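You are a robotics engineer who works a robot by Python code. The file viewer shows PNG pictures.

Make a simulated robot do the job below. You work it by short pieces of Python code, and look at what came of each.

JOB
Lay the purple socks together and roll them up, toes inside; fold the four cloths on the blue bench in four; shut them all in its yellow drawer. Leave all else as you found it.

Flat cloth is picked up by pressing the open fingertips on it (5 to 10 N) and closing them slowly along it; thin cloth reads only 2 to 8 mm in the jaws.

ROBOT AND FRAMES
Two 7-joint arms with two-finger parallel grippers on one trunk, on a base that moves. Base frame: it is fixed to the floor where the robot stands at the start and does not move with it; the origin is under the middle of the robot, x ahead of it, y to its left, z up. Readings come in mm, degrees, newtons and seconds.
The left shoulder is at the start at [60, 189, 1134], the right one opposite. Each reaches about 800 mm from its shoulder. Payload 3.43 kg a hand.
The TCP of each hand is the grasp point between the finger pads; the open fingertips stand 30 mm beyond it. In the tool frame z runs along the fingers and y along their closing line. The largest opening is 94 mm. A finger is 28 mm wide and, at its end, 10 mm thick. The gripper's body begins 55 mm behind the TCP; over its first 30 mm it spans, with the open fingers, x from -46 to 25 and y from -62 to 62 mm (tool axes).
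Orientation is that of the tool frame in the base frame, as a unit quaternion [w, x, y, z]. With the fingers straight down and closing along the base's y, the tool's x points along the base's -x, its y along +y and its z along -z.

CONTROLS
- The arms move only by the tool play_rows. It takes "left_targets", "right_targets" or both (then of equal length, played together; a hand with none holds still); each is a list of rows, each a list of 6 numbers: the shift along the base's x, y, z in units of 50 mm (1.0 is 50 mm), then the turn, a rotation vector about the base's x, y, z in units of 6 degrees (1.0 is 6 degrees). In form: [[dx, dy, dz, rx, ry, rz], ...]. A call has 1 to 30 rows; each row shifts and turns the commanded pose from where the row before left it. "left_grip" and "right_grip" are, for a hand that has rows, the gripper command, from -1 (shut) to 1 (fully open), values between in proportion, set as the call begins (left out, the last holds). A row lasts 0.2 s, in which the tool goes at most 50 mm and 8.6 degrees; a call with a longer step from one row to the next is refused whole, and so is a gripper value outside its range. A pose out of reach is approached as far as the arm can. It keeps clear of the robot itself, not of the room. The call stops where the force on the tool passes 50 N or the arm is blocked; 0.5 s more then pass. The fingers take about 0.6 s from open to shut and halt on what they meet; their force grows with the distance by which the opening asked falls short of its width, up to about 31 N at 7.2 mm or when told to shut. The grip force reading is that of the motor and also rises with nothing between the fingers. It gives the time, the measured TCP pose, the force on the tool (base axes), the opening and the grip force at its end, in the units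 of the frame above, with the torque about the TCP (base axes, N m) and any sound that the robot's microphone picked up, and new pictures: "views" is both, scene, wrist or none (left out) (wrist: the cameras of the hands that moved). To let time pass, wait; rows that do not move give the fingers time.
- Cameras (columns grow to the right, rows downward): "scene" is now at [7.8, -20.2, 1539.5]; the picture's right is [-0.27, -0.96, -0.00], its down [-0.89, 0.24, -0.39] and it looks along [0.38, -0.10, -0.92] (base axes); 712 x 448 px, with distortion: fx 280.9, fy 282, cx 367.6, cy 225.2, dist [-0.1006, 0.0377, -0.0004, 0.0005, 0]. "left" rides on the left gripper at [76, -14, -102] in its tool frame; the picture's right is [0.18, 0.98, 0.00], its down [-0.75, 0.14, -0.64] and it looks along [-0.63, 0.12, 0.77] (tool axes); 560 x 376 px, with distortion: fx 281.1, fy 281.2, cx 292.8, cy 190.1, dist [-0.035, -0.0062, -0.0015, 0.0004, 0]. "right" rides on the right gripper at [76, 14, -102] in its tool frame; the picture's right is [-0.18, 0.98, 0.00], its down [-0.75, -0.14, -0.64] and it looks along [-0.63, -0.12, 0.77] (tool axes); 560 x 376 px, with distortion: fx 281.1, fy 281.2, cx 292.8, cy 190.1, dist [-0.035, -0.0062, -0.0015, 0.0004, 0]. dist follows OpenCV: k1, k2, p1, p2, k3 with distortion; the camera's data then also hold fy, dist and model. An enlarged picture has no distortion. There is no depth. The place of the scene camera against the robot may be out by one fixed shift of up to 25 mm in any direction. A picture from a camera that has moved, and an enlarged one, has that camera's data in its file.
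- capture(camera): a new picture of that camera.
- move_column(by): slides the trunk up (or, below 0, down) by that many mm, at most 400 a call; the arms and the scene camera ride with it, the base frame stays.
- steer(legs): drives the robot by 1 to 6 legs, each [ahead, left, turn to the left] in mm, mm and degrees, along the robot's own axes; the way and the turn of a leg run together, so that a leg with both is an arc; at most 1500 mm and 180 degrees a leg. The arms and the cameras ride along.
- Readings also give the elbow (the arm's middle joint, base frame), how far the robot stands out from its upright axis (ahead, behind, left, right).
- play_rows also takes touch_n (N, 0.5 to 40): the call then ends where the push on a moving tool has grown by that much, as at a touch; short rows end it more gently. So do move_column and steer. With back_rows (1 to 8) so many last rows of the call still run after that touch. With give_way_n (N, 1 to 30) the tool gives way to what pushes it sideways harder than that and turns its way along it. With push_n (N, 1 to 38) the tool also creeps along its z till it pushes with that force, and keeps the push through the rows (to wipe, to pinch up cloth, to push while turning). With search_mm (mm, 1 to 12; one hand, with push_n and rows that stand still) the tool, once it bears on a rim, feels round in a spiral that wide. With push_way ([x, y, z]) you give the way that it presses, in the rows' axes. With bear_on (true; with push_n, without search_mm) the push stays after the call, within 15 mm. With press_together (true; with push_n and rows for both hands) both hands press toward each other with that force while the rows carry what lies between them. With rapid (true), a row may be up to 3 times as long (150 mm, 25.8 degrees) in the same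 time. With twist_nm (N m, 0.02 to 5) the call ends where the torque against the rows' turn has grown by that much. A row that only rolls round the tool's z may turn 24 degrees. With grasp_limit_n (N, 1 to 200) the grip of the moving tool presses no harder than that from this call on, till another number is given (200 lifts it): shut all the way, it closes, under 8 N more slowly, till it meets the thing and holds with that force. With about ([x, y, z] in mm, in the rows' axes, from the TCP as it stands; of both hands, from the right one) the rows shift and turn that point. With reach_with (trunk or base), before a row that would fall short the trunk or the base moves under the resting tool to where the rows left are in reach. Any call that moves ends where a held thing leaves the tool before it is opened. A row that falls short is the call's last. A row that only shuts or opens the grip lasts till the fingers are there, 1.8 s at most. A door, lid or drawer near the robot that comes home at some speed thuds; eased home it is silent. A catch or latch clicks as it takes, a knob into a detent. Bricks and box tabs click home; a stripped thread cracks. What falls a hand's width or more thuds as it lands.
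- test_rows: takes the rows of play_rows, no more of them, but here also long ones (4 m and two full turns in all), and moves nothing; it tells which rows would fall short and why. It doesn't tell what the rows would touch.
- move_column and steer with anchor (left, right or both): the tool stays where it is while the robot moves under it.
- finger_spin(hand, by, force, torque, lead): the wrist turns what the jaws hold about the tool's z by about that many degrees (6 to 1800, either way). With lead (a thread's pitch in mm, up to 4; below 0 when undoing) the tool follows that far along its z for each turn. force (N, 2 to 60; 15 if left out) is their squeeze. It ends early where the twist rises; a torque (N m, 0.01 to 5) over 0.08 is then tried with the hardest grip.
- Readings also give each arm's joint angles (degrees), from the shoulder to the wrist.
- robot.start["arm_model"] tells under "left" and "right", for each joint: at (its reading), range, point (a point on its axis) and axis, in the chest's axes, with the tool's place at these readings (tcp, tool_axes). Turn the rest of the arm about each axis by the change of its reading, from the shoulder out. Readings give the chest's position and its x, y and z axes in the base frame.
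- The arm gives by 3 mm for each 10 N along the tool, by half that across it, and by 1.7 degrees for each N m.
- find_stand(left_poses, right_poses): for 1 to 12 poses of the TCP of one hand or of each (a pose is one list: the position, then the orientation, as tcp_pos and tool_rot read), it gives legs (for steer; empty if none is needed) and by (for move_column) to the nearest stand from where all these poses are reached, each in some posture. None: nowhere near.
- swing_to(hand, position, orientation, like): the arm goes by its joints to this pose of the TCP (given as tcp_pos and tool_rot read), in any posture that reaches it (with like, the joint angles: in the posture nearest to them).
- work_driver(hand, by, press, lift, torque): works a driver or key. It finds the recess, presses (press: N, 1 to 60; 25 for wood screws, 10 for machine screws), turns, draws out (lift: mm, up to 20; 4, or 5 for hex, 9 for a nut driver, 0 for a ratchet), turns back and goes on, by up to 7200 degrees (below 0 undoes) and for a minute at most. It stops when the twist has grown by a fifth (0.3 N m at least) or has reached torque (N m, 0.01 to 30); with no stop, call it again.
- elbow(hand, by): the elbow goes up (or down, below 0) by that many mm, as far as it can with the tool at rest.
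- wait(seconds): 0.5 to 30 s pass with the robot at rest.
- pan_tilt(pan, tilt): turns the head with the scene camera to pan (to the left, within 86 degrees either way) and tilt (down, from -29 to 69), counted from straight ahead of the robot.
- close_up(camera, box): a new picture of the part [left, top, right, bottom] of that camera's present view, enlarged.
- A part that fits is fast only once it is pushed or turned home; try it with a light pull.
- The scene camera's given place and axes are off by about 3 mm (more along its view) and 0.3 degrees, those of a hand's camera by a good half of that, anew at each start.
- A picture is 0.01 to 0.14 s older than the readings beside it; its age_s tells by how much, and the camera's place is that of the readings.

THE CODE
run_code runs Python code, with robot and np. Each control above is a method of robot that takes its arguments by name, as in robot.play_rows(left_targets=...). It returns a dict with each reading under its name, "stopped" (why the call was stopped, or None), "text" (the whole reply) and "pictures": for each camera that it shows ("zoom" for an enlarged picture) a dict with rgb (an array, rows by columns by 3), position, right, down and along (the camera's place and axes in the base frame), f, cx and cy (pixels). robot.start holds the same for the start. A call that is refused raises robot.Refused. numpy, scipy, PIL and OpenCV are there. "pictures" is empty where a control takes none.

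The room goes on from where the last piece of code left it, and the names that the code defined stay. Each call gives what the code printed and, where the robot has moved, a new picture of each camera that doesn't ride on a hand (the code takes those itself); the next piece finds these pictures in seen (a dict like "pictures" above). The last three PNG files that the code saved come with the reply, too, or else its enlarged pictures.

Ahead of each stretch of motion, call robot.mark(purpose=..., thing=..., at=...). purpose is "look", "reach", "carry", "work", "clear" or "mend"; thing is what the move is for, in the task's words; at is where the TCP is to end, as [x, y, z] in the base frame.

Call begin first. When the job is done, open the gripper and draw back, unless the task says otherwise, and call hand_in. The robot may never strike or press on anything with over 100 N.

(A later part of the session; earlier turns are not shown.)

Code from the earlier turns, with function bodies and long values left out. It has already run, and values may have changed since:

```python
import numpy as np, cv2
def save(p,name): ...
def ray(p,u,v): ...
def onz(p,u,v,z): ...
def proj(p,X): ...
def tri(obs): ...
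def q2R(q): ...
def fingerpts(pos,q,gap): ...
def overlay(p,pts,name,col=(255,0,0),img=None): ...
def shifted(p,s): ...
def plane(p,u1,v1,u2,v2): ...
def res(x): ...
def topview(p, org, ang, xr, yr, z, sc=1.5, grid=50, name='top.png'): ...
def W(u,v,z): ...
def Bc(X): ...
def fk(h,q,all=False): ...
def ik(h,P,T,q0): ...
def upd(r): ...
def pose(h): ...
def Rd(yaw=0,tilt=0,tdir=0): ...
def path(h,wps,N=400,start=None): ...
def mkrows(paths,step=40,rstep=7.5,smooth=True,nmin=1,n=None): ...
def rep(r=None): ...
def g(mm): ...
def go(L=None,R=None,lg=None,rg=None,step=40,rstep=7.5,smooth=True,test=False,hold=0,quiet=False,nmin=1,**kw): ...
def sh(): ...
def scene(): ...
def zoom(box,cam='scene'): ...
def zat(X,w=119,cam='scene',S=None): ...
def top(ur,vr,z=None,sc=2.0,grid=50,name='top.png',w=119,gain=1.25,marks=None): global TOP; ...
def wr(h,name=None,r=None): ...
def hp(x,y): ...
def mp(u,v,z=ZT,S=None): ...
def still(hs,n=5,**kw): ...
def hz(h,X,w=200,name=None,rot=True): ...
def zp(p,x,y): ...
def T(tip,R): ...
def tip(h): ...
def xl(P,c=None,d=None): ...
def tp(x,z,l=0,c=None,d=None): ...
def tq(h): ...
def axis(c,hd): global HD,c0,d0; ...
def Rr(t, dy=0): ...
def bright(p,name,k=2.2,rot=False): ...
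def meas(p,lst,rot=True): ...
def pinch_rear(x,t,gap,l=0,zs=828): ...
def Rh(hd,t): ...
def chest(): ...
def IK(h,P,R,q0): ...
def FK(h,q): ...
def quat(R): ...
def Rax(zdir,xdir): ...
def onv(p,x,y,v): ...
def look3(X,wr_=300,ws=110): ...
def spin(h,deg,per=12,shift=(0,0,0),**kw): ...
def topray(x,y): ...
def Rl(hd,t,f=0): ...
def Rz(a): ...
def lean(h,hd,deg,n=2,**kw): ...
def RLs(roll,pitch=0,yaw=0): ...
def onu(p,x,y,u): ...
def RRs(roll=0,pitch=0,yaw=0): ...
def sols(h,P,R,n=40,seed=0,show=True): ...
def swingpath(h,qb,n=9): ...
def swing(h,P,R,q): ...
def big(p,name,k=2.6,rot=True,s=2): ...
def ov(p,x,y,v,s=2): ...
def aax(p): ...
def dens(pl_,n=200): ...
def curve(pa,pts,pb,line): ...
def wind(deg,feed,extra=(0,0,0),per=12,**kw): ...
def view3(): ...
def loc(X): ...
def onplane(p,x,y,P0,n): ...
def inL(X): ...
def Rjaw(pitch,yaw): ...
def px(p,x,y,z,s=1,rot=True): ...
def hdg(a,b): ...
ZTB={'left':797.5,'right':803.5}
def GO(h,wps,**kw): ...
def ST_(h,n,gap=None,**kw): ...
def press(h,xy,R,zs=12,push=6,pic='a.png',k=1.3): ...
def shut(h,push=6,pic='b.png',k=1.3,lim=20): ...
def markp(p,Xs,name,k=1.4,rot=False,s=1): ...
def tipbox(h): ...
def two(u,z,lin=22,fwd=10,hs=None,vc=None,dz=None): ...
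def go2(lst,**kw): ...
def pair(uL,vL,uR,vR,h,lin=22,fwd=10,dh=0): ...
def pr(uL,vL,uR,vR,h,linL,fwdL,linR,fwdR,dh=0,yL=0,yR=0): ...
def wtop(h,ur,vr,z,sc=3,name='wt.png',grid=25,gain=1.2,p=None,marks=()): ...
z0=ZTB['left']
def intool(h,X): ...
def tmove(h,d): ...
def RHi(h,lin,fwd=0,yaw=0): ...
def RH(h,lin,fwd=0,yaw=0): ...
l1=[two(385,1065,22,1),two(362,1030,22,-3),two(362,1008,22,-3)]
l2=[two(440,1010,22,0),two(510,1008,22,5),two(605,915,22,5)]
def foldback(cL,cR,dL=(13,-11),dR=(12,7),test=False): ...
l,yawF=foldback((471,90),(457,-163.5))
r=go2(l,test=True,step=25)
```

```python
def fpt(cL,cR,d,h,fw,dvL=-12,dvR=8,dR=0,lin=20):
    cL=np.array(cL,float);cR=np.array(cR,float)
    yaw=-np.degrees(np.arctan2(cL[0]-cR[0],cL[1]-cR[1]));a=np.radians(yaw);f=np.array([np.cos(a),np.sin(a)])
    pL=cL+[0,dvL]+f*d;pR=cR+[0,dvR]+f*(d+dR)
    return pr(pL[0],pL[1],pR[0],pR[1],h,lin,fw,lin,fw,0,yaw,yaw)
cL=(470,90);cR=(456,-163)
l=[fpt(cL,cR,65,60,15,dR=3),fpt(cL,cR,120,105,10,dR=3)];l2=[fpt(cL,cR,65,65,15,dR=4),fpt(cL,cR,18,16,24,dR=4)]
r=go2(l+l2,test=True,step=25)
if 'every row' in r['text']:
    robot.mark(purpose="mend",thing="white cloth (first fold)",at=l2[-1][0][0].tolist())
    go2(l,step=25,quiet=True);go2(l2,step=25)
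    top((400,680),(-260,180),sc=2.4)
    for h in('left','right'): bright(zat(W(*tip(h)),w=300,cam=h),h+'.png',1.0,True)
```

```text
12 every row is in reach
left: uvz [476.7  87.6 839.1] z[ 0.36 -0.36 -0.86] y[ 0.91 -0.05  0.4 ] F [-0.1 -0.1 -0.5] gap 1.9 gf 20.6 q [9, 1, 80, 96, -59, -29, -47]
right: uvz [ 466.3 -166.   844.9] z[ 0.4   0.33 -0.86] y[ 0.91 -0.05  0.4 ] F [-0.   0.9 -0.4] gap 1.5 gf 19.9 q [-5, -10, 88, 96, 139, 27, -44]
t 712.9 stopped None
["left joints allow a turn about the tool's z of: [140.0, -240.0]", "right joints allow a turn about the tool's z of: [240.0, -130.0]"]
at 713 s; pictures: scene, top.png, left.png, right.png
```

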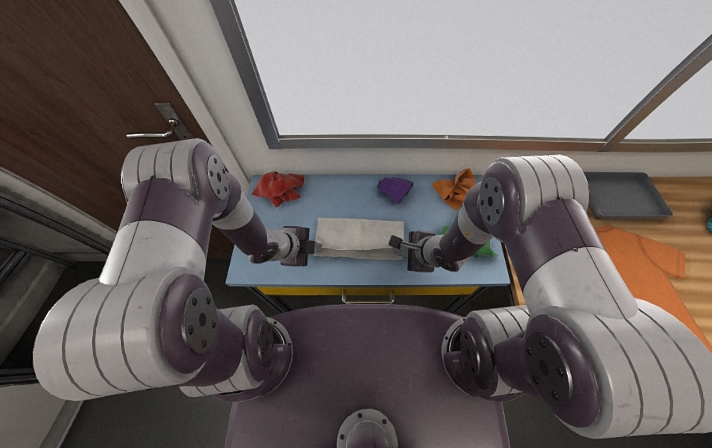

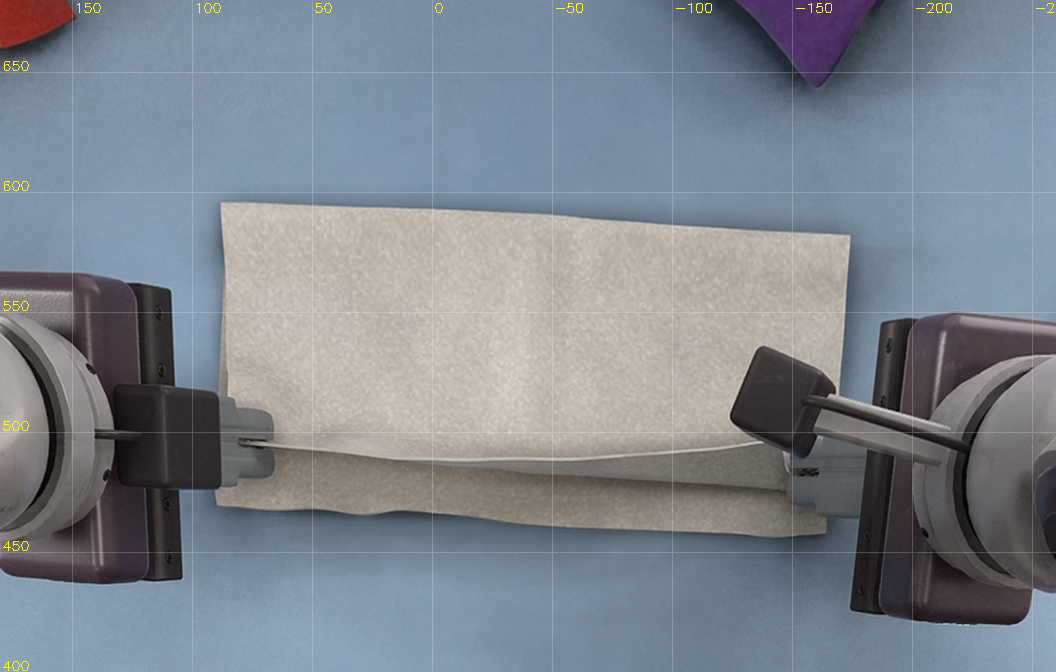

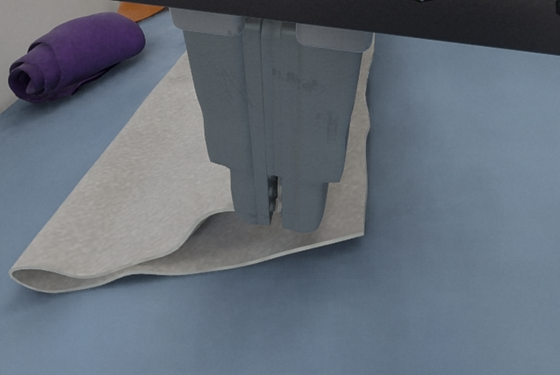

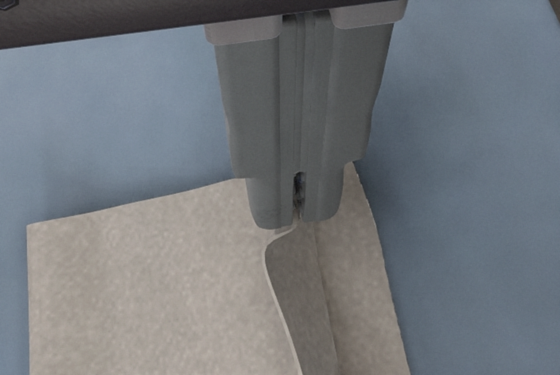

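```python
robot.mark(purpose="work",thing="white cloth (first fold)",at=fpt(cL,cR,10,11,26)[0][0].tolist())
go2([fpt(cL,cR,10,11,26,dvL=-11,dvR=7,dR=0)],step=8,quiet=True)
robot.mark(purpose="clear",thing="white cloth",at=W(470,85,ZTB['left']+70).tolist())
still(['left','right'],2,lg=26,rg=26,quiet=True)
go2([fpt(cL,cR,-2,18,24,dvL=-6,dvR=2),fpt(cL,cR,-8,55,18,dvL=12,dvR=-18)],step=20)
top((400,680),(-260,180),sc=2.4);
```

```text
left: uvz [453.6 113.2 875.8] z[ 0.27 -0.36 -0.89] y[ 0.95 -0.05  0.3 ] F [ 0.   0.  -0.3] gap 25.8 gf 0.0 q [16, 2, 66, 108, -76, -26, -35]
right: uvz [ 435.4 -189.8  883.8] z[ 0.3   0.33 -0.9 ] y[ 0.95 -0.05  0.3 ] F [-0.8  0.9 -0.7] gap 25.6 gf 0.0 q [2, -4, 68, 116, 129, 26, -42]
t 716.4 stopped None
["left joints allow a turn about the tool's z of: [160.0, -240.0]", "right joints allow a turn about the tool's z of: [230.0, -150.0]"]
at 716 s; pictures: scene, top.png
```

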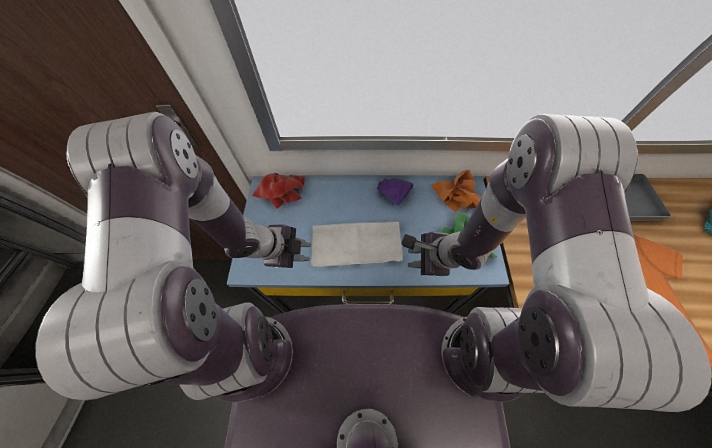

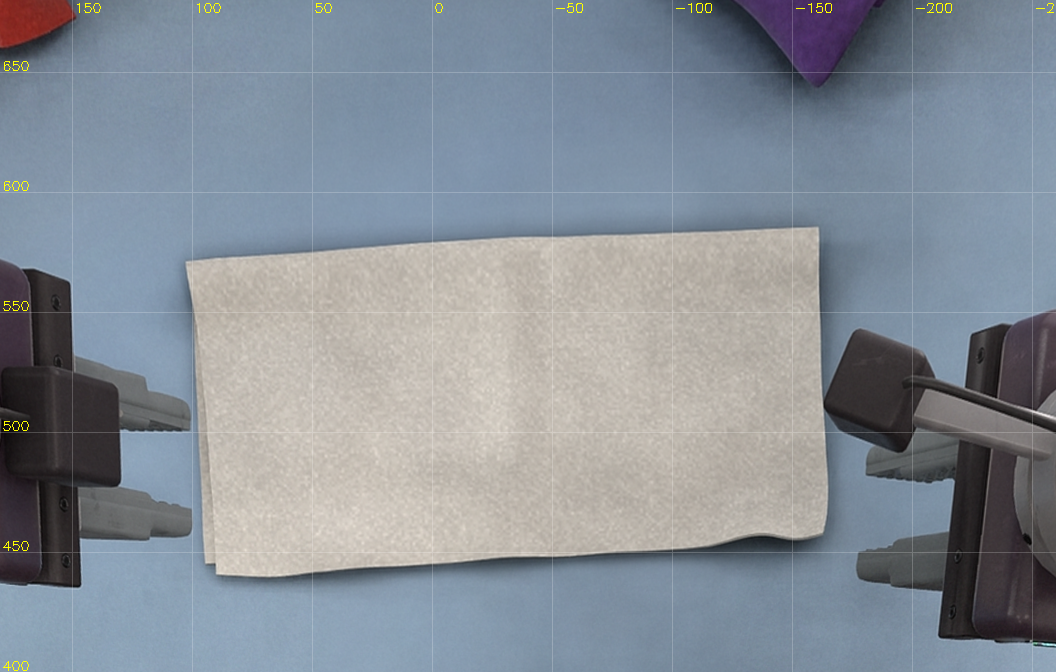

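```python
Rp=Rh(273,-3)
tgt=T((506,91,ZTB['left']+42),Rp)
for q in sols('left',*tgt): swingpath('left',q)
```

```text
[-5, 24, 38, 105, 13, 13, -5] margin 42.0
   [-5, 44, 4, 126, -157, -7, 165] margin 7.0
[453. 114. 877.] [ 0.27 -0.36 -0.89] cam [437. 222. 942.] elb [ 348.  175. 1327.] wr [ 398.  189. 1059.]
[474. 128. 874.] [ 0.3  -0.26 -0.92] cam [439. 228. 945.] elb [ 357.  170. 1329.] wr [ 413.  182. 1062.]
[489. 139. 872.] [ 0.3  -0.17 -0.94] cam [438. 227. 948.] elb [ 366.  164. 1330.] wr [ 428.  175. 1065.]
[500. 146. 871.] [ 0.28 -0.1  -0.96] cam [434. 220. 951.] elb [ 375.  157. 1331.] wr [ 442.  166. 1067.]
[506. 148. 870.] [ 0.24 -0.04 -0.97] cam [431. 206. 954.] elb [ 383.  149. 1332.] wr [ 456.  155. 1069.]
[509. 144. 869.] [ 0.19 -0.   -0.98] cam [427. 186. 957.] elb [ 391.  141. 1332.] wr [ 470.  144. 1071.]
[509. 133. 869.] [ 0.13  0.01 -0.99] cam [426. 160. 961.] elb [ 398.  132. 1331.] wr [ 482.  132. 1072.]
[508. 116. 869.] [ 0.07 -0.01 -1.  ] cam [426. 129. 965.] elb [ 404.  122. 1331.] wr [ 494.  118. 1073.]
[506.  93. 869.] [ 0.   -0.05 -1.  ] cam [430.  94. 971.] elb [ 410.  112. 1330.] wr [ 505.  103. 1074.]
[453. 114. 877.] [ 0.27 -0.36 -0.89] cam [437. 222. 942.] elb [ 348.  175. 1327.] wr [ 398.  189. 1059.]
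[452. 108. 879.] [ 0.18 -0.37 -0.91] cam [428. 215. 943.] elb [ 363.  171. 1333.] wr [ 415.  183. 1066.]
[452. 104. 880.] [ 0.1  -0.35 -0.93] cam [419. 207. 948.] elb [ 377.  166. 1338.] wr [ 432.  175. 1071.]
[454. 103. 880.] [ 0.03 -0.31 -0.95] cam [412. 196. 955.] elb [ 390.  159. 1341.] wr [ 447.  166. 1075.]
[459. 103. 879.] [-0.01 -0.26 -0.97] cam [408. 183. 964.] elb [ 402.  151. 1343.] wr [ 462.  156. 1077.]
[467. 103. 878.] [-0.04 -0.2  -0.98] cam [408. 166. 971.] elb [ 413.  142. 1344.] wr [ 475.  144. 1078.]
[478. 102. 875.] [-0.04 -0.14 -0.99] cam [412. 145. 975.] elb [ 423.  132. 1343.] wr [ 487.  132. 1078.]
[491.  99. 873.] [-0.03 -0.09 -1.  ] cam [419. 121. 975.] elb [ 431.  121. 1341.] wr [ 497.  118. 1077.]
[506.  93. 869.] [ 0.   -0.05 -1.  ] cam [430.  94. 971.] elb [ 438.  109. 1338.] wr [ 505.  103. 1074.]
at 716 s; pictures: none, as the robot has not moved
```

```python
robot.mark(purpose="reach",thing="white cloth (end of the strip)",at=T((506,91,ZTB['left']),Rp)[0].tolist())
swing('left',*tgt,[-5,24,38,105,13,13,-5])
wtop('left',(425,590),(10,170),800,sc=5,marks=[tip('left')]);wr('left');
```

```text
left: uvz [506.5  92.  869.9] z[-0.   -0.05 -1.  ] y[-0.05  1.   -0.05] F [-0.1 -0.  -0.5] gap 25.8 gf 0.1 q [-5, 23, 38, 105, 12, 14, -4]
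right: uvz [ 435.7 -190.1  884. ] z[ 0.3   0.33 -0.89] y[ 0.95 -0.05  0.3 ] F [-0.6  0.1  0.1] gap 25.6 gf 0.1 q [3, -5, 66, 117, 128, 26, -40]
t 718.5 stopped None
at 719 s; pictures: scene, wt.png, left.png
```

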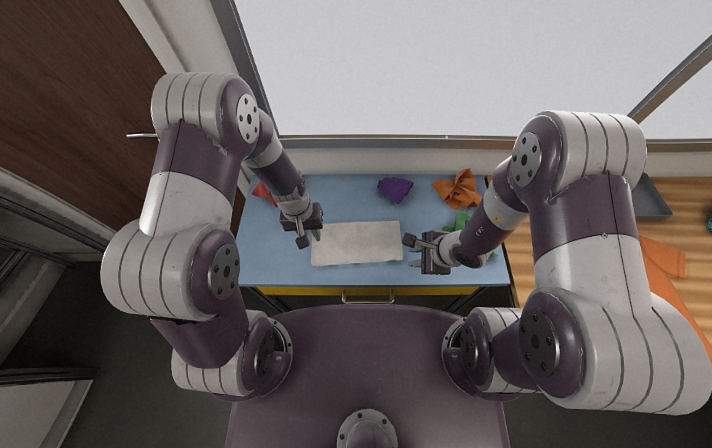

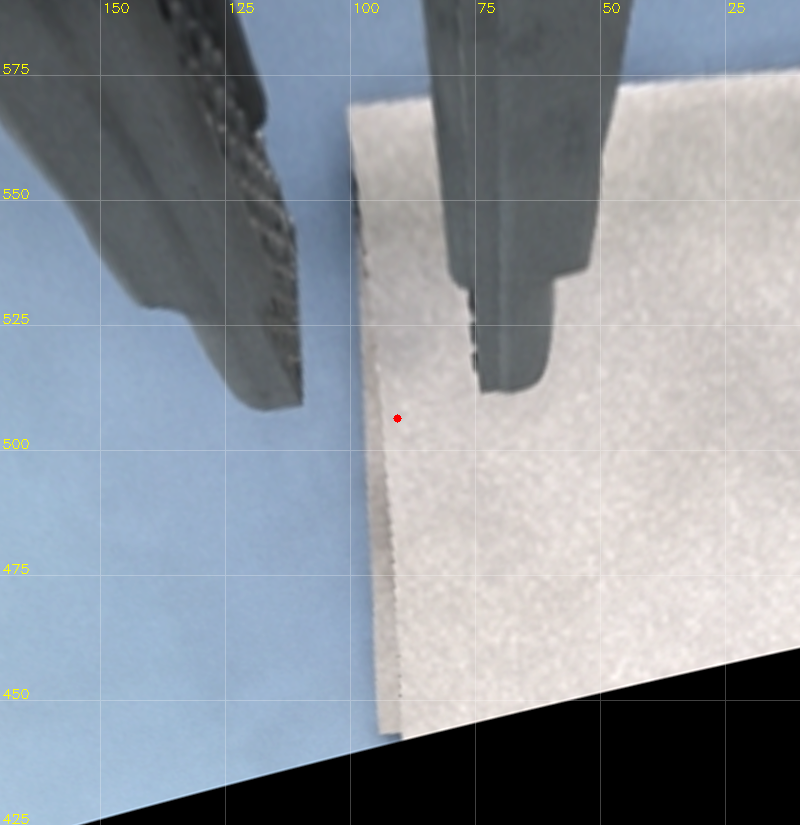

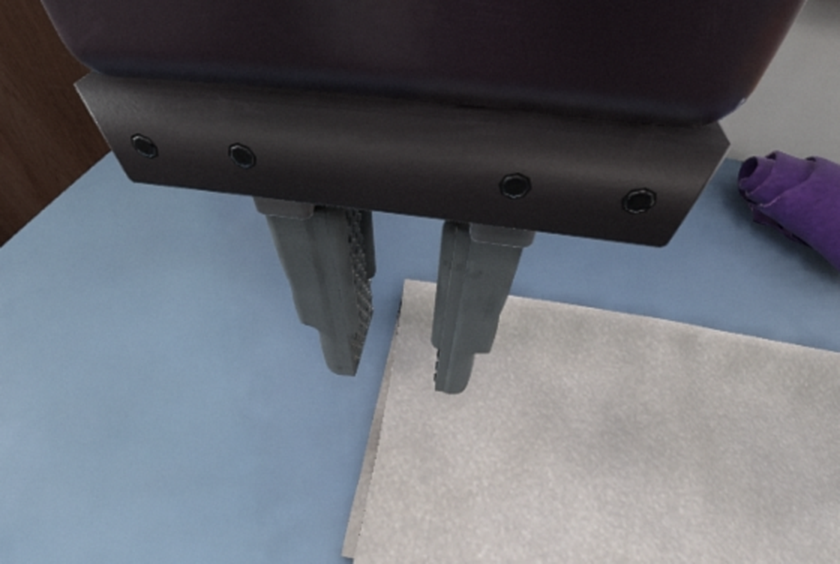

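```python
GO('left',[T((506,91,ZTB['left']+13),Rp)],gap=38,step=16,quiet=True)
GO('left',[T((506,91,ZTB['left']-4),Rp)],step=5,touch_n=2.5,quiet=True)
ST_('left',2,push_n=6,quiet=True);tq('left');print(tip('left'))
bright(zat(W(*tip('left')),w=260,cam='left'),'a.png',1.2,True)
```

```text
left tool F [ 0.1 -0.4 -7.6] T [-0.185  0.078 -0.023] load at y 24.4
[505.67382688  91.30498375 799.04062305]
at 721 s; pictures: scene, a.png
```

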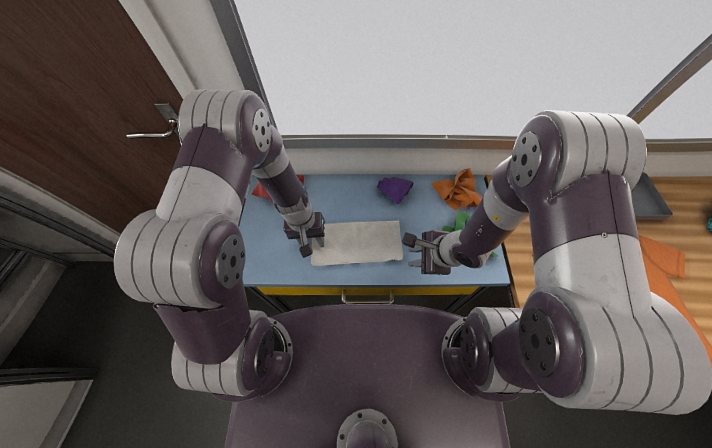

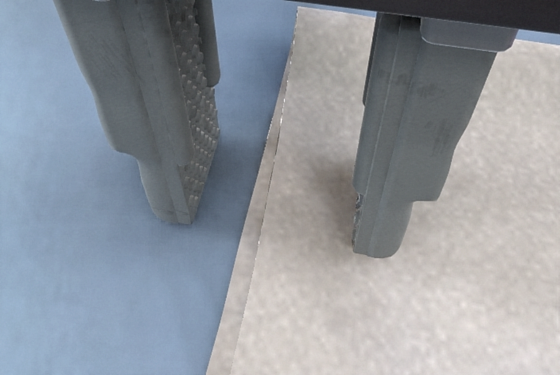

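```python
lean('left',273,1.0,push_n=6);tq('left');print(tip('left'),hdg if False else Bc(pose('left')[1].as_matrix()[:,2]))
```

```text
left tool F [ 1.2  0.3 -3.3] T [ 0.082 -0.005  0.01 ] load at y -24.8
[505.71547472  91.06011965 798.82405372] [ 0.00624805 -0.03954618 -0.99919821]
at 722 s; pictures: scene
```

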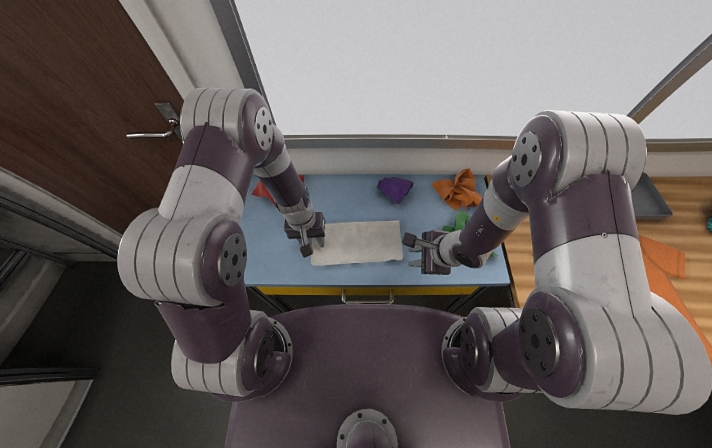

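```python
ST_('left',2,push_n=7,quiet=True);tq('left')
shut('left',push=7,k=1.2)
wtop('left',(425,590),(10,170),800,sc=5,marks=[tip('left')]);
top((400,680),(-260,180),sc=2.4);
```

```text
left tool F [ 1.7  0.5 -7. ] T [0.072 0.061 0.007] load at y -10.2
gap 2.7 20.2
left tool F [ 0.1 -0.1 -6.3] T [ 0.01  -0.066  0.003] load at y -1.6
at 725 s; pictures: scene, b.png, wt.png, top.png
```

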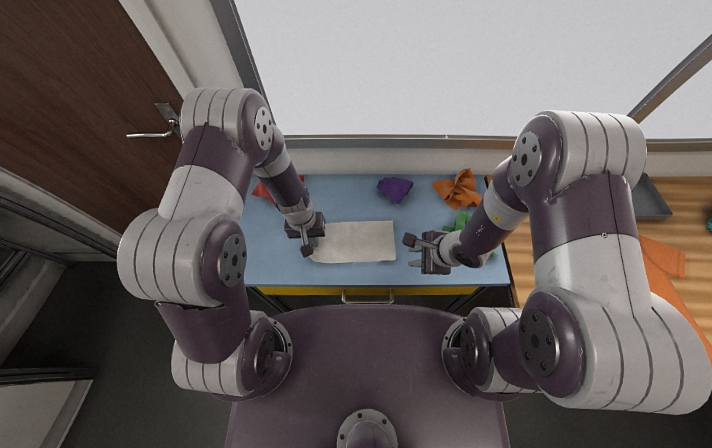

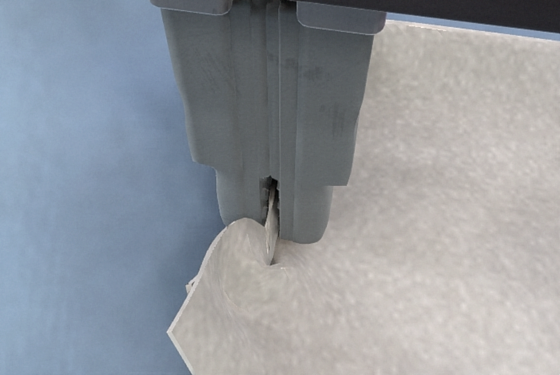

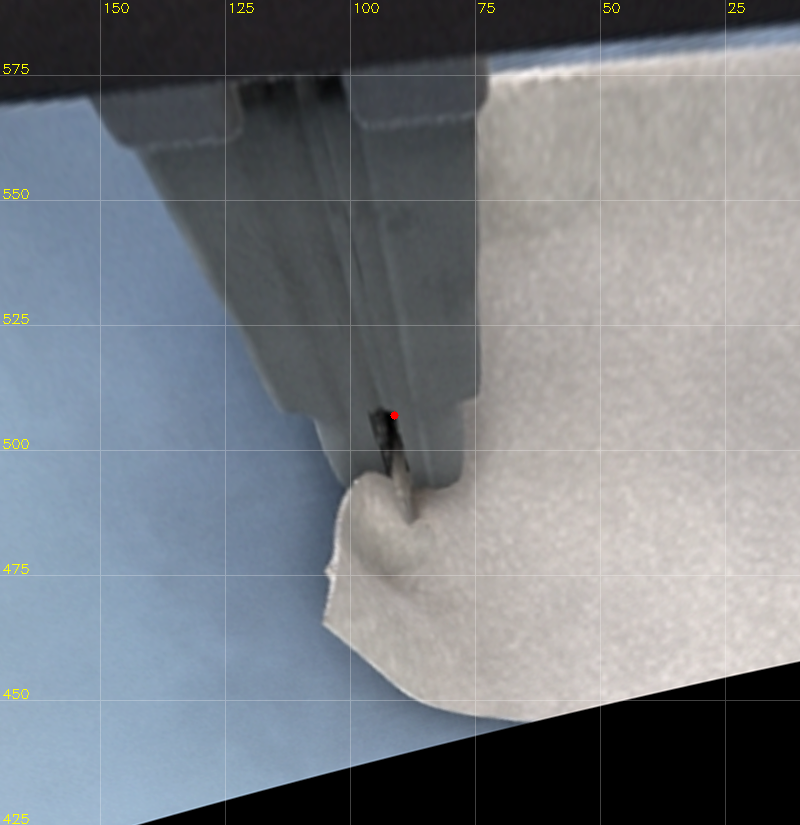

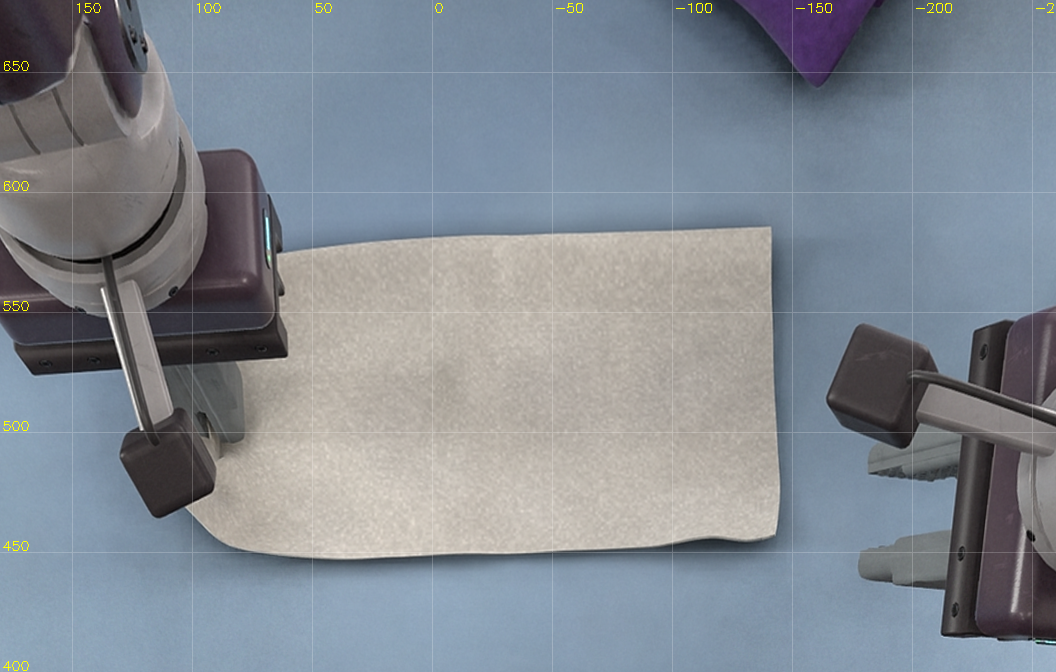

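```python
robot.mark(purpose="work",thing="white cloth (second fold)",at=W(508,130,ZTB['left']+70).tolist())
GO('left',[T((507,98,z0+18),Rh(273,-3)),T((507,135,z0+45),Rh(272,-8))],step=16)
big(zat(W(507,120,z0+20),w=380,cam='left'),'b.png',1.2,True,2)
big(zat(W(507,100,z0+20),w=110),'a.png',1.25,False,2)
big(zat(W(507,100,z0+20),w=150,cam='right'),'c.png',1.3,True,1)
```

```text
left: uvz [506.  140.3 869.2] z[-0.   -0.14 -0.99] y[-0.03  0.99 -0.14] F [-0.5 -0.2 -0.4] gap 2.7 gf 20.2 q [7, 19, 44, 100, 25, 19, -29]
right: uvz [ 435.8 -189.7  884.2] z[ 0.3   0.33 -0.9 ] y[ 0.95 -0.05  0.3 ] F [-0.7  0.6 -0.3] gap 25.6 gf 0.0 q [3, -5, 66, 117, 128, 26, -40]
t 726.7 stopped None
["left joints allow a turn about the tool's z of: [150.0, -220.0]"]
at 727 s; pictures: scene, b.png, a.png, c.png
```

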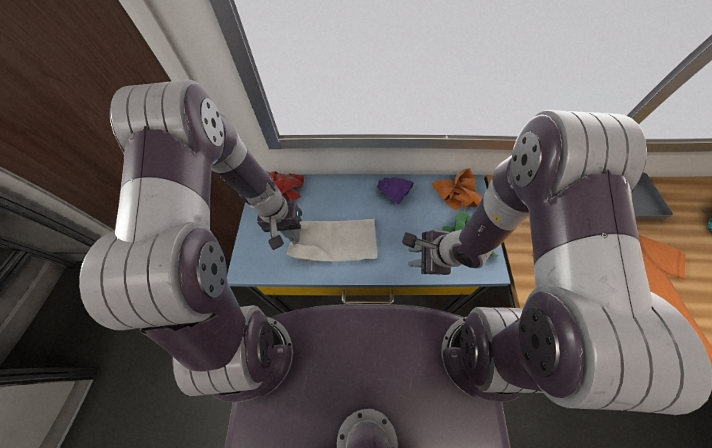

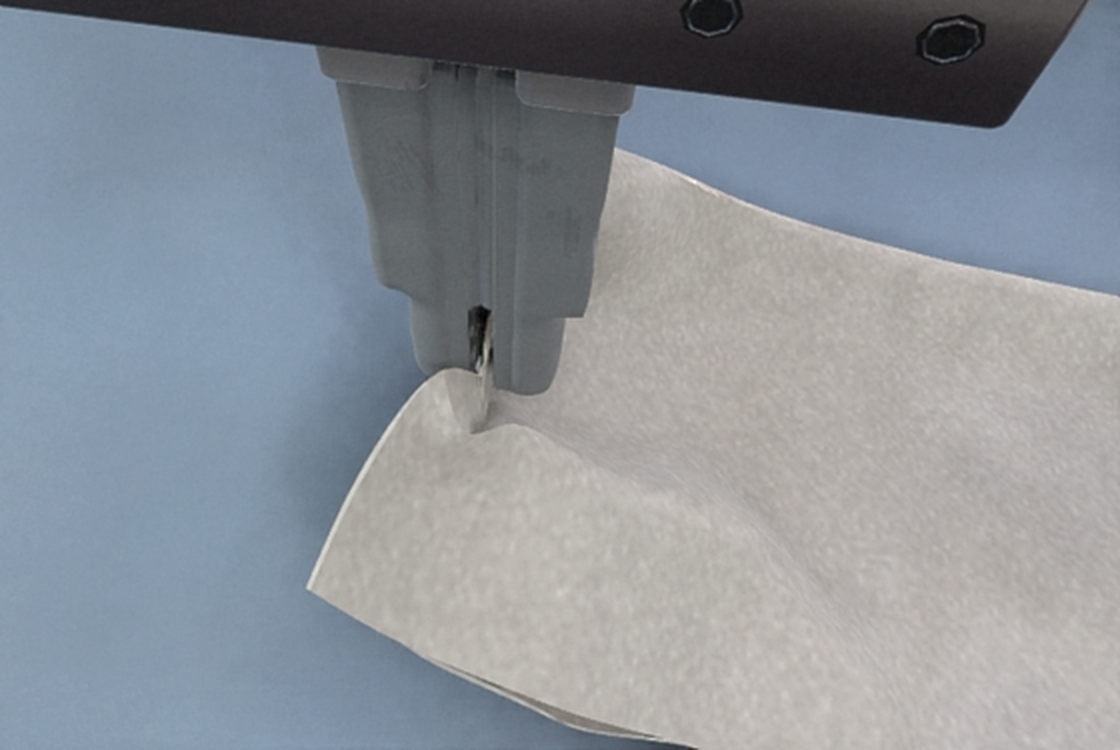

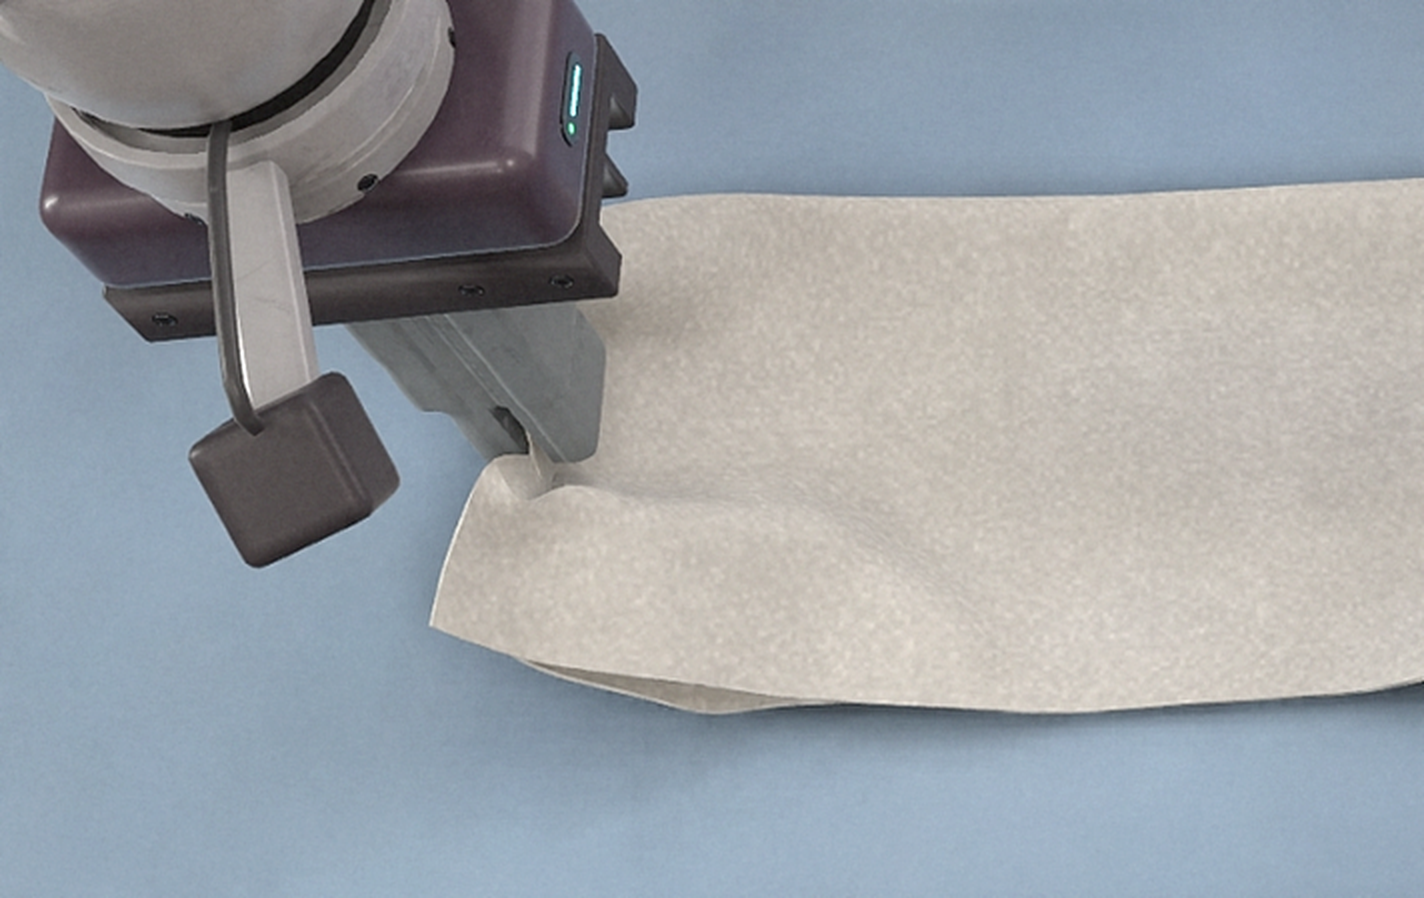

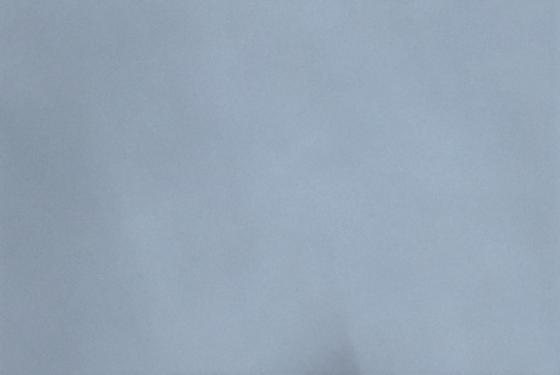

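```python
robot.mark(purpose="work",thing="white cloth (second fold)",at=W(505,243,z0+135).tolist())
l=[T((506,200,z0+62),Rh(271,-8)),T((505,243,z0+105),Rh(270,0))]
r=GO('left',l,test=True)
if 'every row' in r['text']:
    GO('left',l,step=20)
    top((400,680),(-60,330),sc=2.6);big(robot.capture(camera='left')['pictures']['left'],'b.png',1.2,True,2)
```

```text
4 every row is in reach
left: uvz [504.8 243.  933.1] z[ 0.  0. -1.] y[0. 1. 0.] F [-0.3 -0.  -0.8] gap 2.7 gf 20.1 q [20, 13, 36, 103, 0, 27, -20]
right: uvz [ 435.7 -189.8  884.1] z[ 0.3   0.33 -0.9 ] y[ 0.95 -0.05  0.3 ] F [-0.5  0.8 -0.4] gap 25.6 gf 0.0 q [3, -5, 66, 117, 128, 26, -40]
t 728.8 stopped None
["left joints allow a turn about the tool's z of: [150.0, -190.0]"]
at 729 s; pictures: scene, top.png, b.png
```

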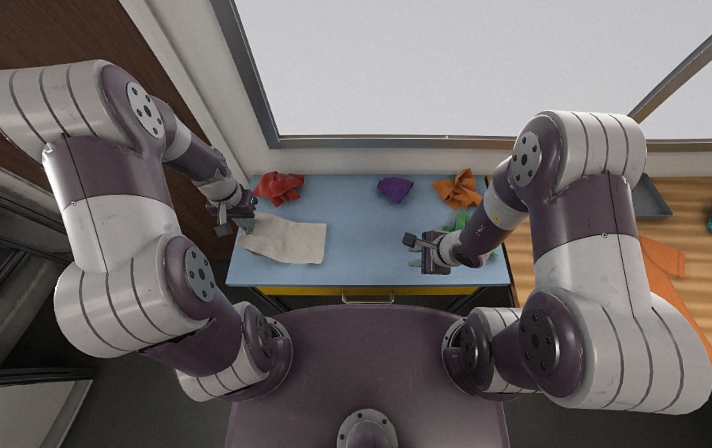

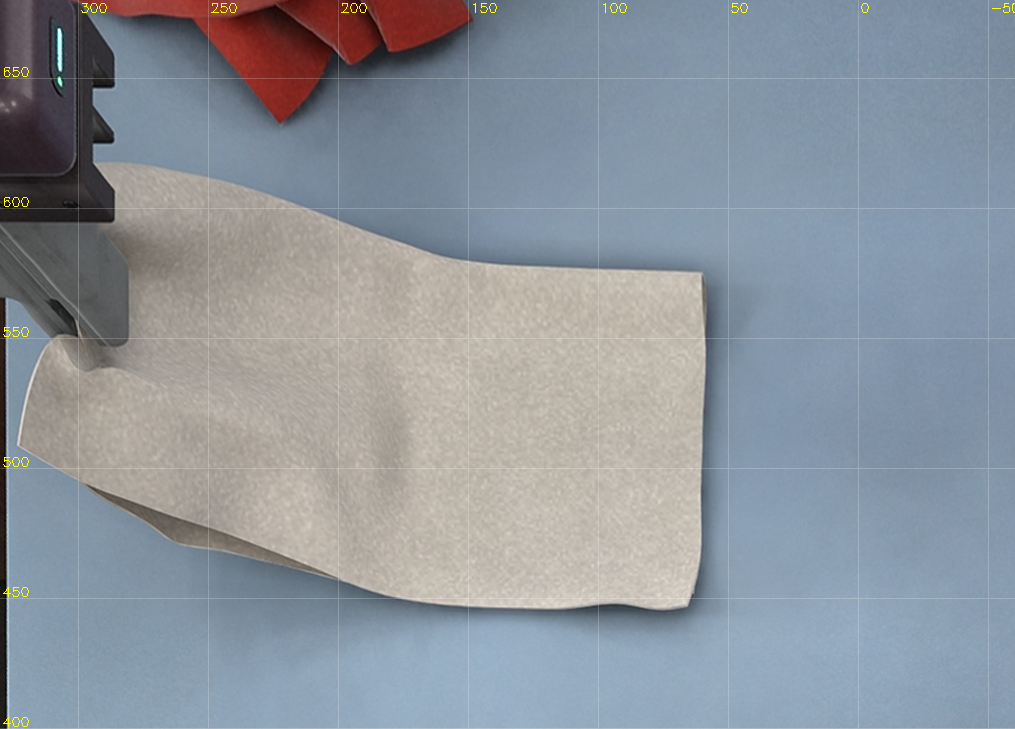

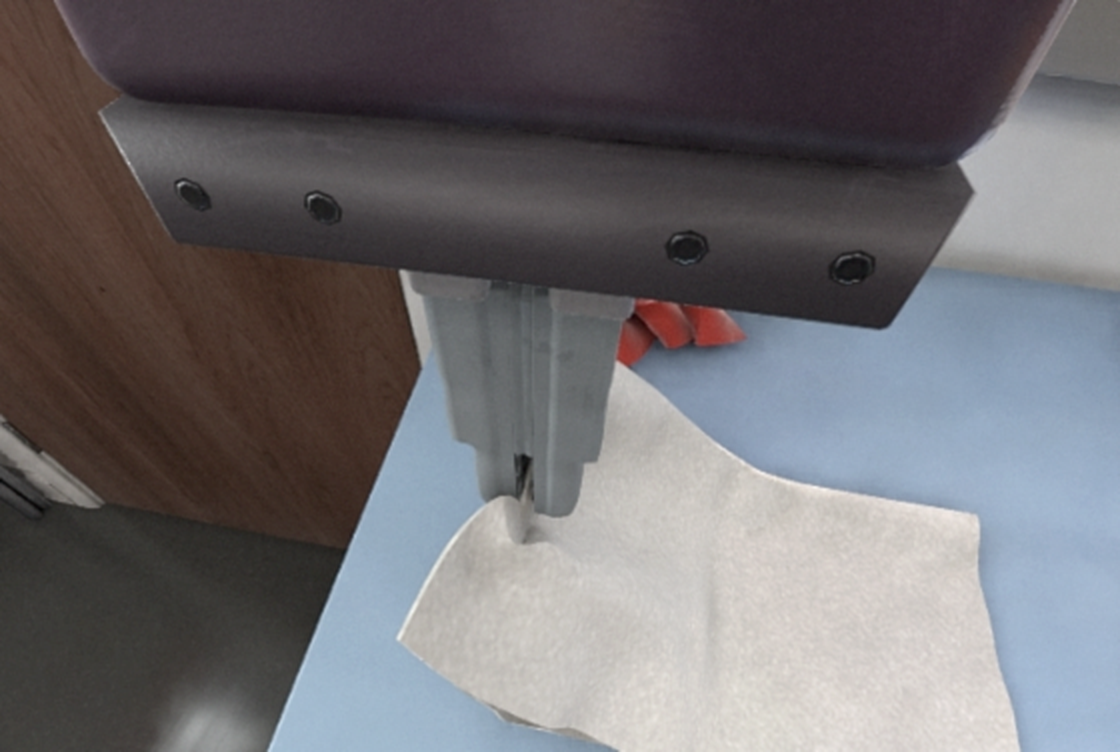

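```python
p=robot.capture(camera='left')['pictures']['left']
print(px(p,345,548,0,2).round(0),px(p,105,505,0,2).round(0))
l=[T((505,288,z0+122),Rh(270,15))]
r=GO('left',l,test=True)
v0=115
l2=[T((505,v0+h+2,z0+h),Rh(270,t)) for h,t in((122,15),(70,20),(14,25))]
r=GO('left',l+l2,test=True)
```

```text
[778. 656.   0.] [ 766. 1176.    0.]
2 every row is in reach
8 every row is in reach
at 729 s; pictures: scene
```

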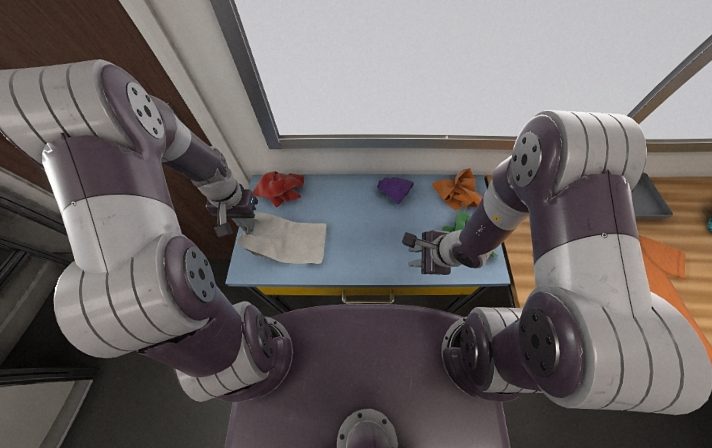

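```python
robot.mark(purpose="work",thing="white cloth (second fold)",at=W(505,320,z0+150).tolist())
GO('left',[T((505,322,z0+118),Rh(270,8))],step=20)
top((400,680),(60,400),sc=2.6);p=wtop('left',(425,600),(100,300),800,sc=4)
```

```text
left: uvz [504.9 318.4 944.2] z[ 0.    0.14 -0.99] y[0.   0.99 0.14] F [-0.1 -0.3 -1. ] gap 2.7 gf 19.6 q [27, 15, 36, 99, -16, 28, -13]
right: uvz [ 435.8 -189.7  884.1] z[ 0.3   0.33 -0.9 ] y[ 0.95 -0.05  0.3 ] F [-0.4  0.5 -0.3] gap 25.6 gf 0.0 q [3, -5, 66, 117, 128, 26, -40]
t 730.2 stopped None
["left joints allow a turn about the tool's z of: [160.0, -190.0]"]
at 730 s; pictures: scene, top.png, wt.png
```

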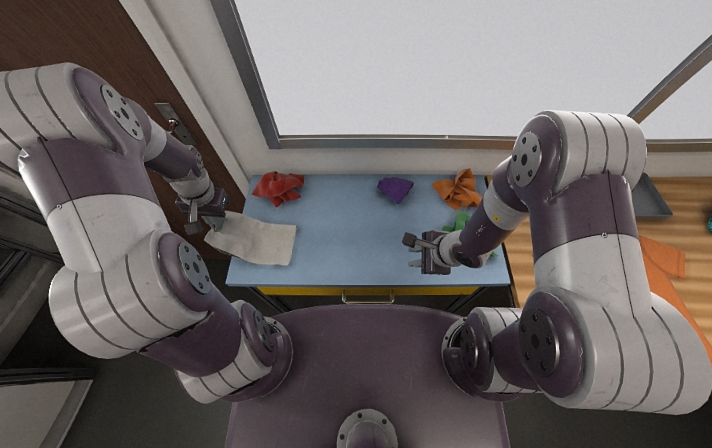

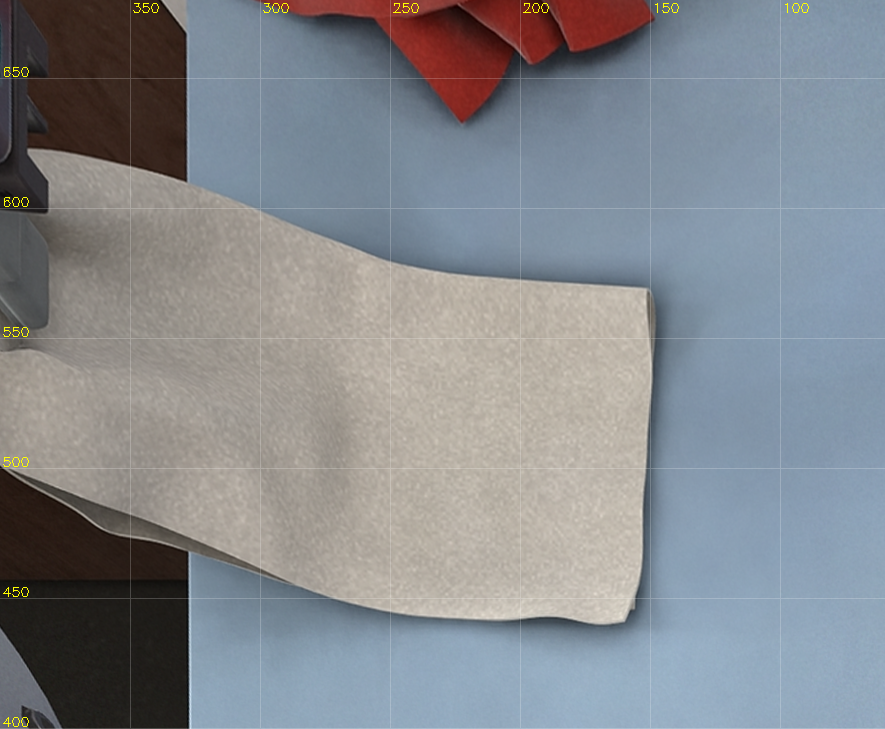

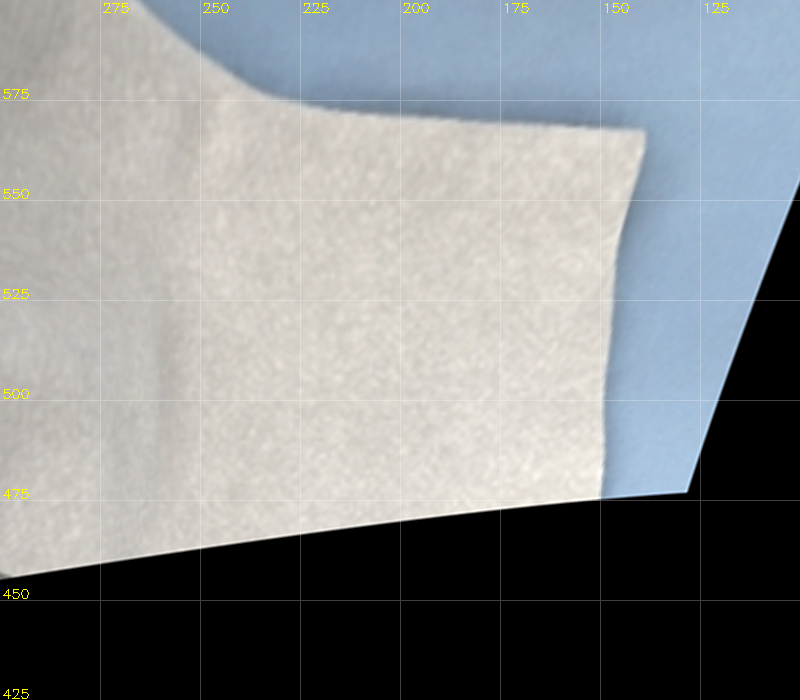

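```python
v0=151
l2=[T((u,v0+h+3,z0+h),Rh(267.5,t)) for u,h,t in((507,112,15),(505,65,22),(503,17,28))]
robot.mark(purpose="work",thing="white cloth (second fold)",at=l2[-1][0].tolist())
GO('left',l2,step=20)
top((400,680),(60,400),sc=2.6);big(robot.capture(camera='left')['pictures']['left'],'b.png',1.2,True,2)
```

```text
left: uvz [502.7 155.3 841.1] z[ 0.02  0.47 -0.88] y[0.04 0.88 0.47] F [-0.2 -0.1 -0.3] gap 2.7 gf 20.4 q [-13, 17, 65, 82, -55, 34, 61]
right: uvz [ 435.9 -190.1  884. ] z[ 0.3   0.33 -0.9 ] y[ 0.95 -0.05  0.3 ] F [-0.3  1.3  0. ] gap 25.6 gf 0.1 q [3, -5, 66, 117, 128, 26, -40]
t 733.1 stopped None
["left joints allow a turn about the tool's z of: [260.0, -120.0]"]
at 733 s; pictures: scene, top.png, b.png
```

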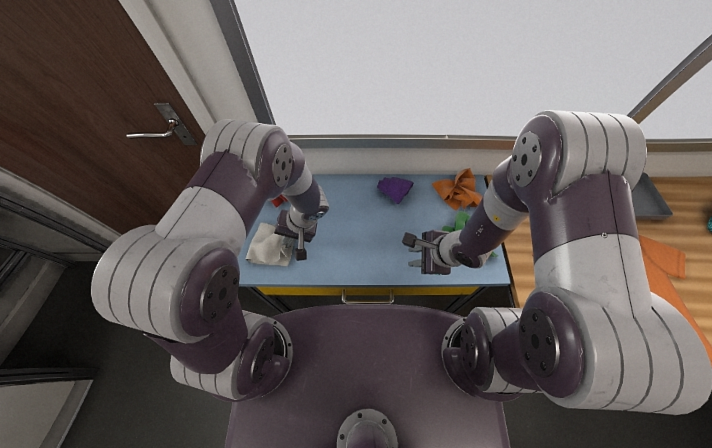

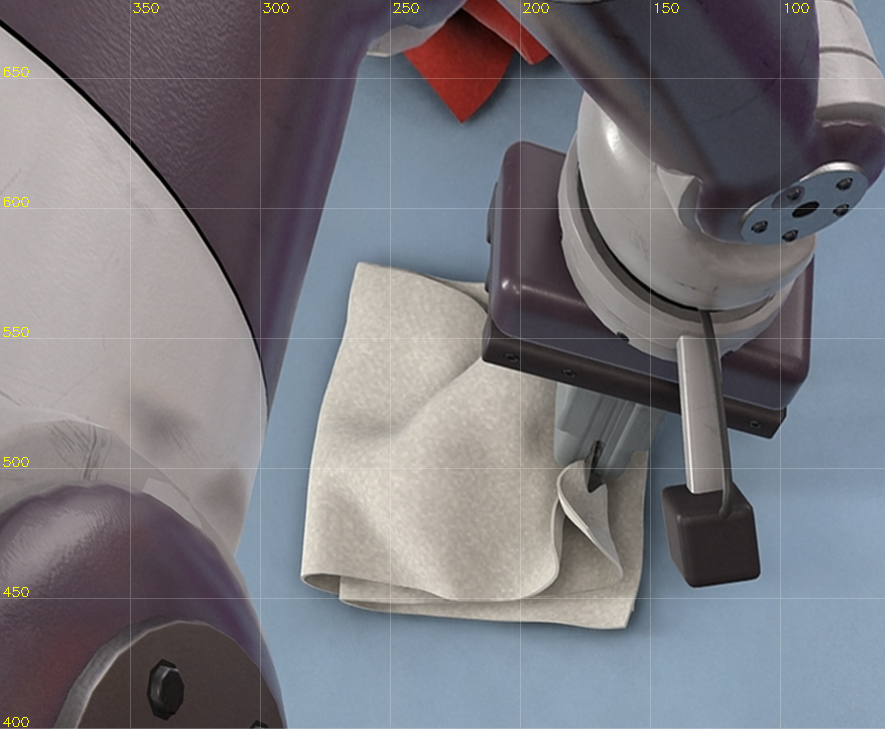

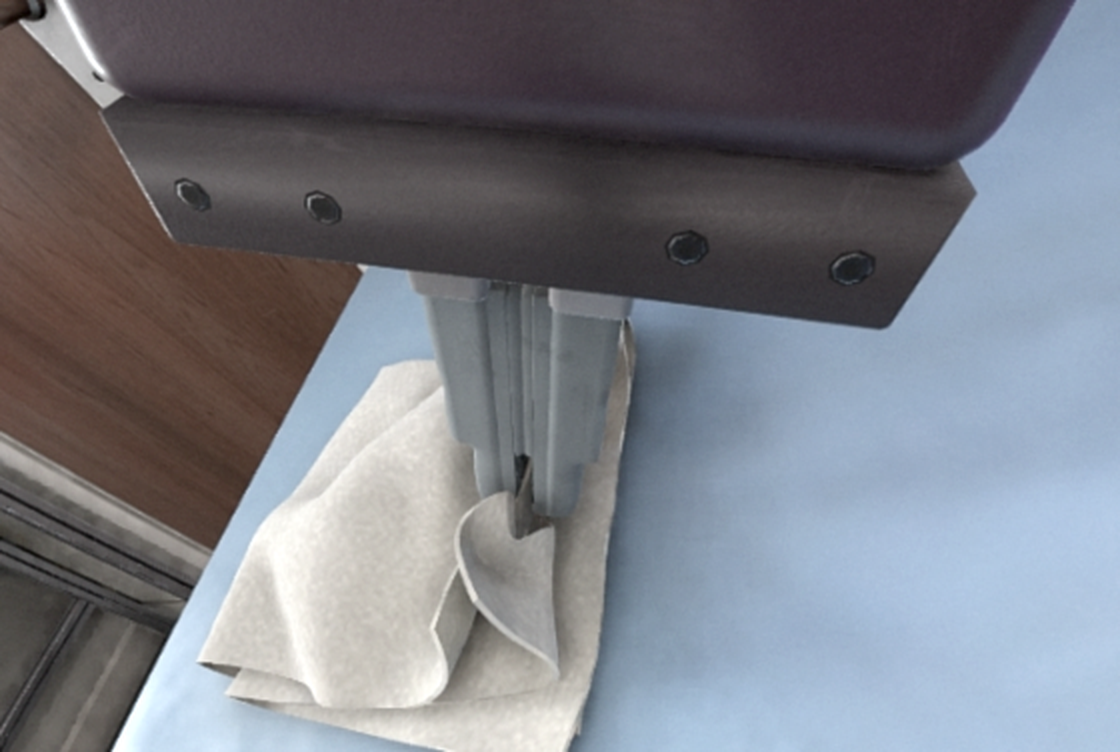

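```python
big(zat(W(480,205,z0+10),w=60),'a.png',1.2,False,2)
big(zat(W(478,195,z0+10),w=200,cam='left'),'b.png',1.15,True,2)
```

```text
at 733 s; pictures: a.png, b.png
```

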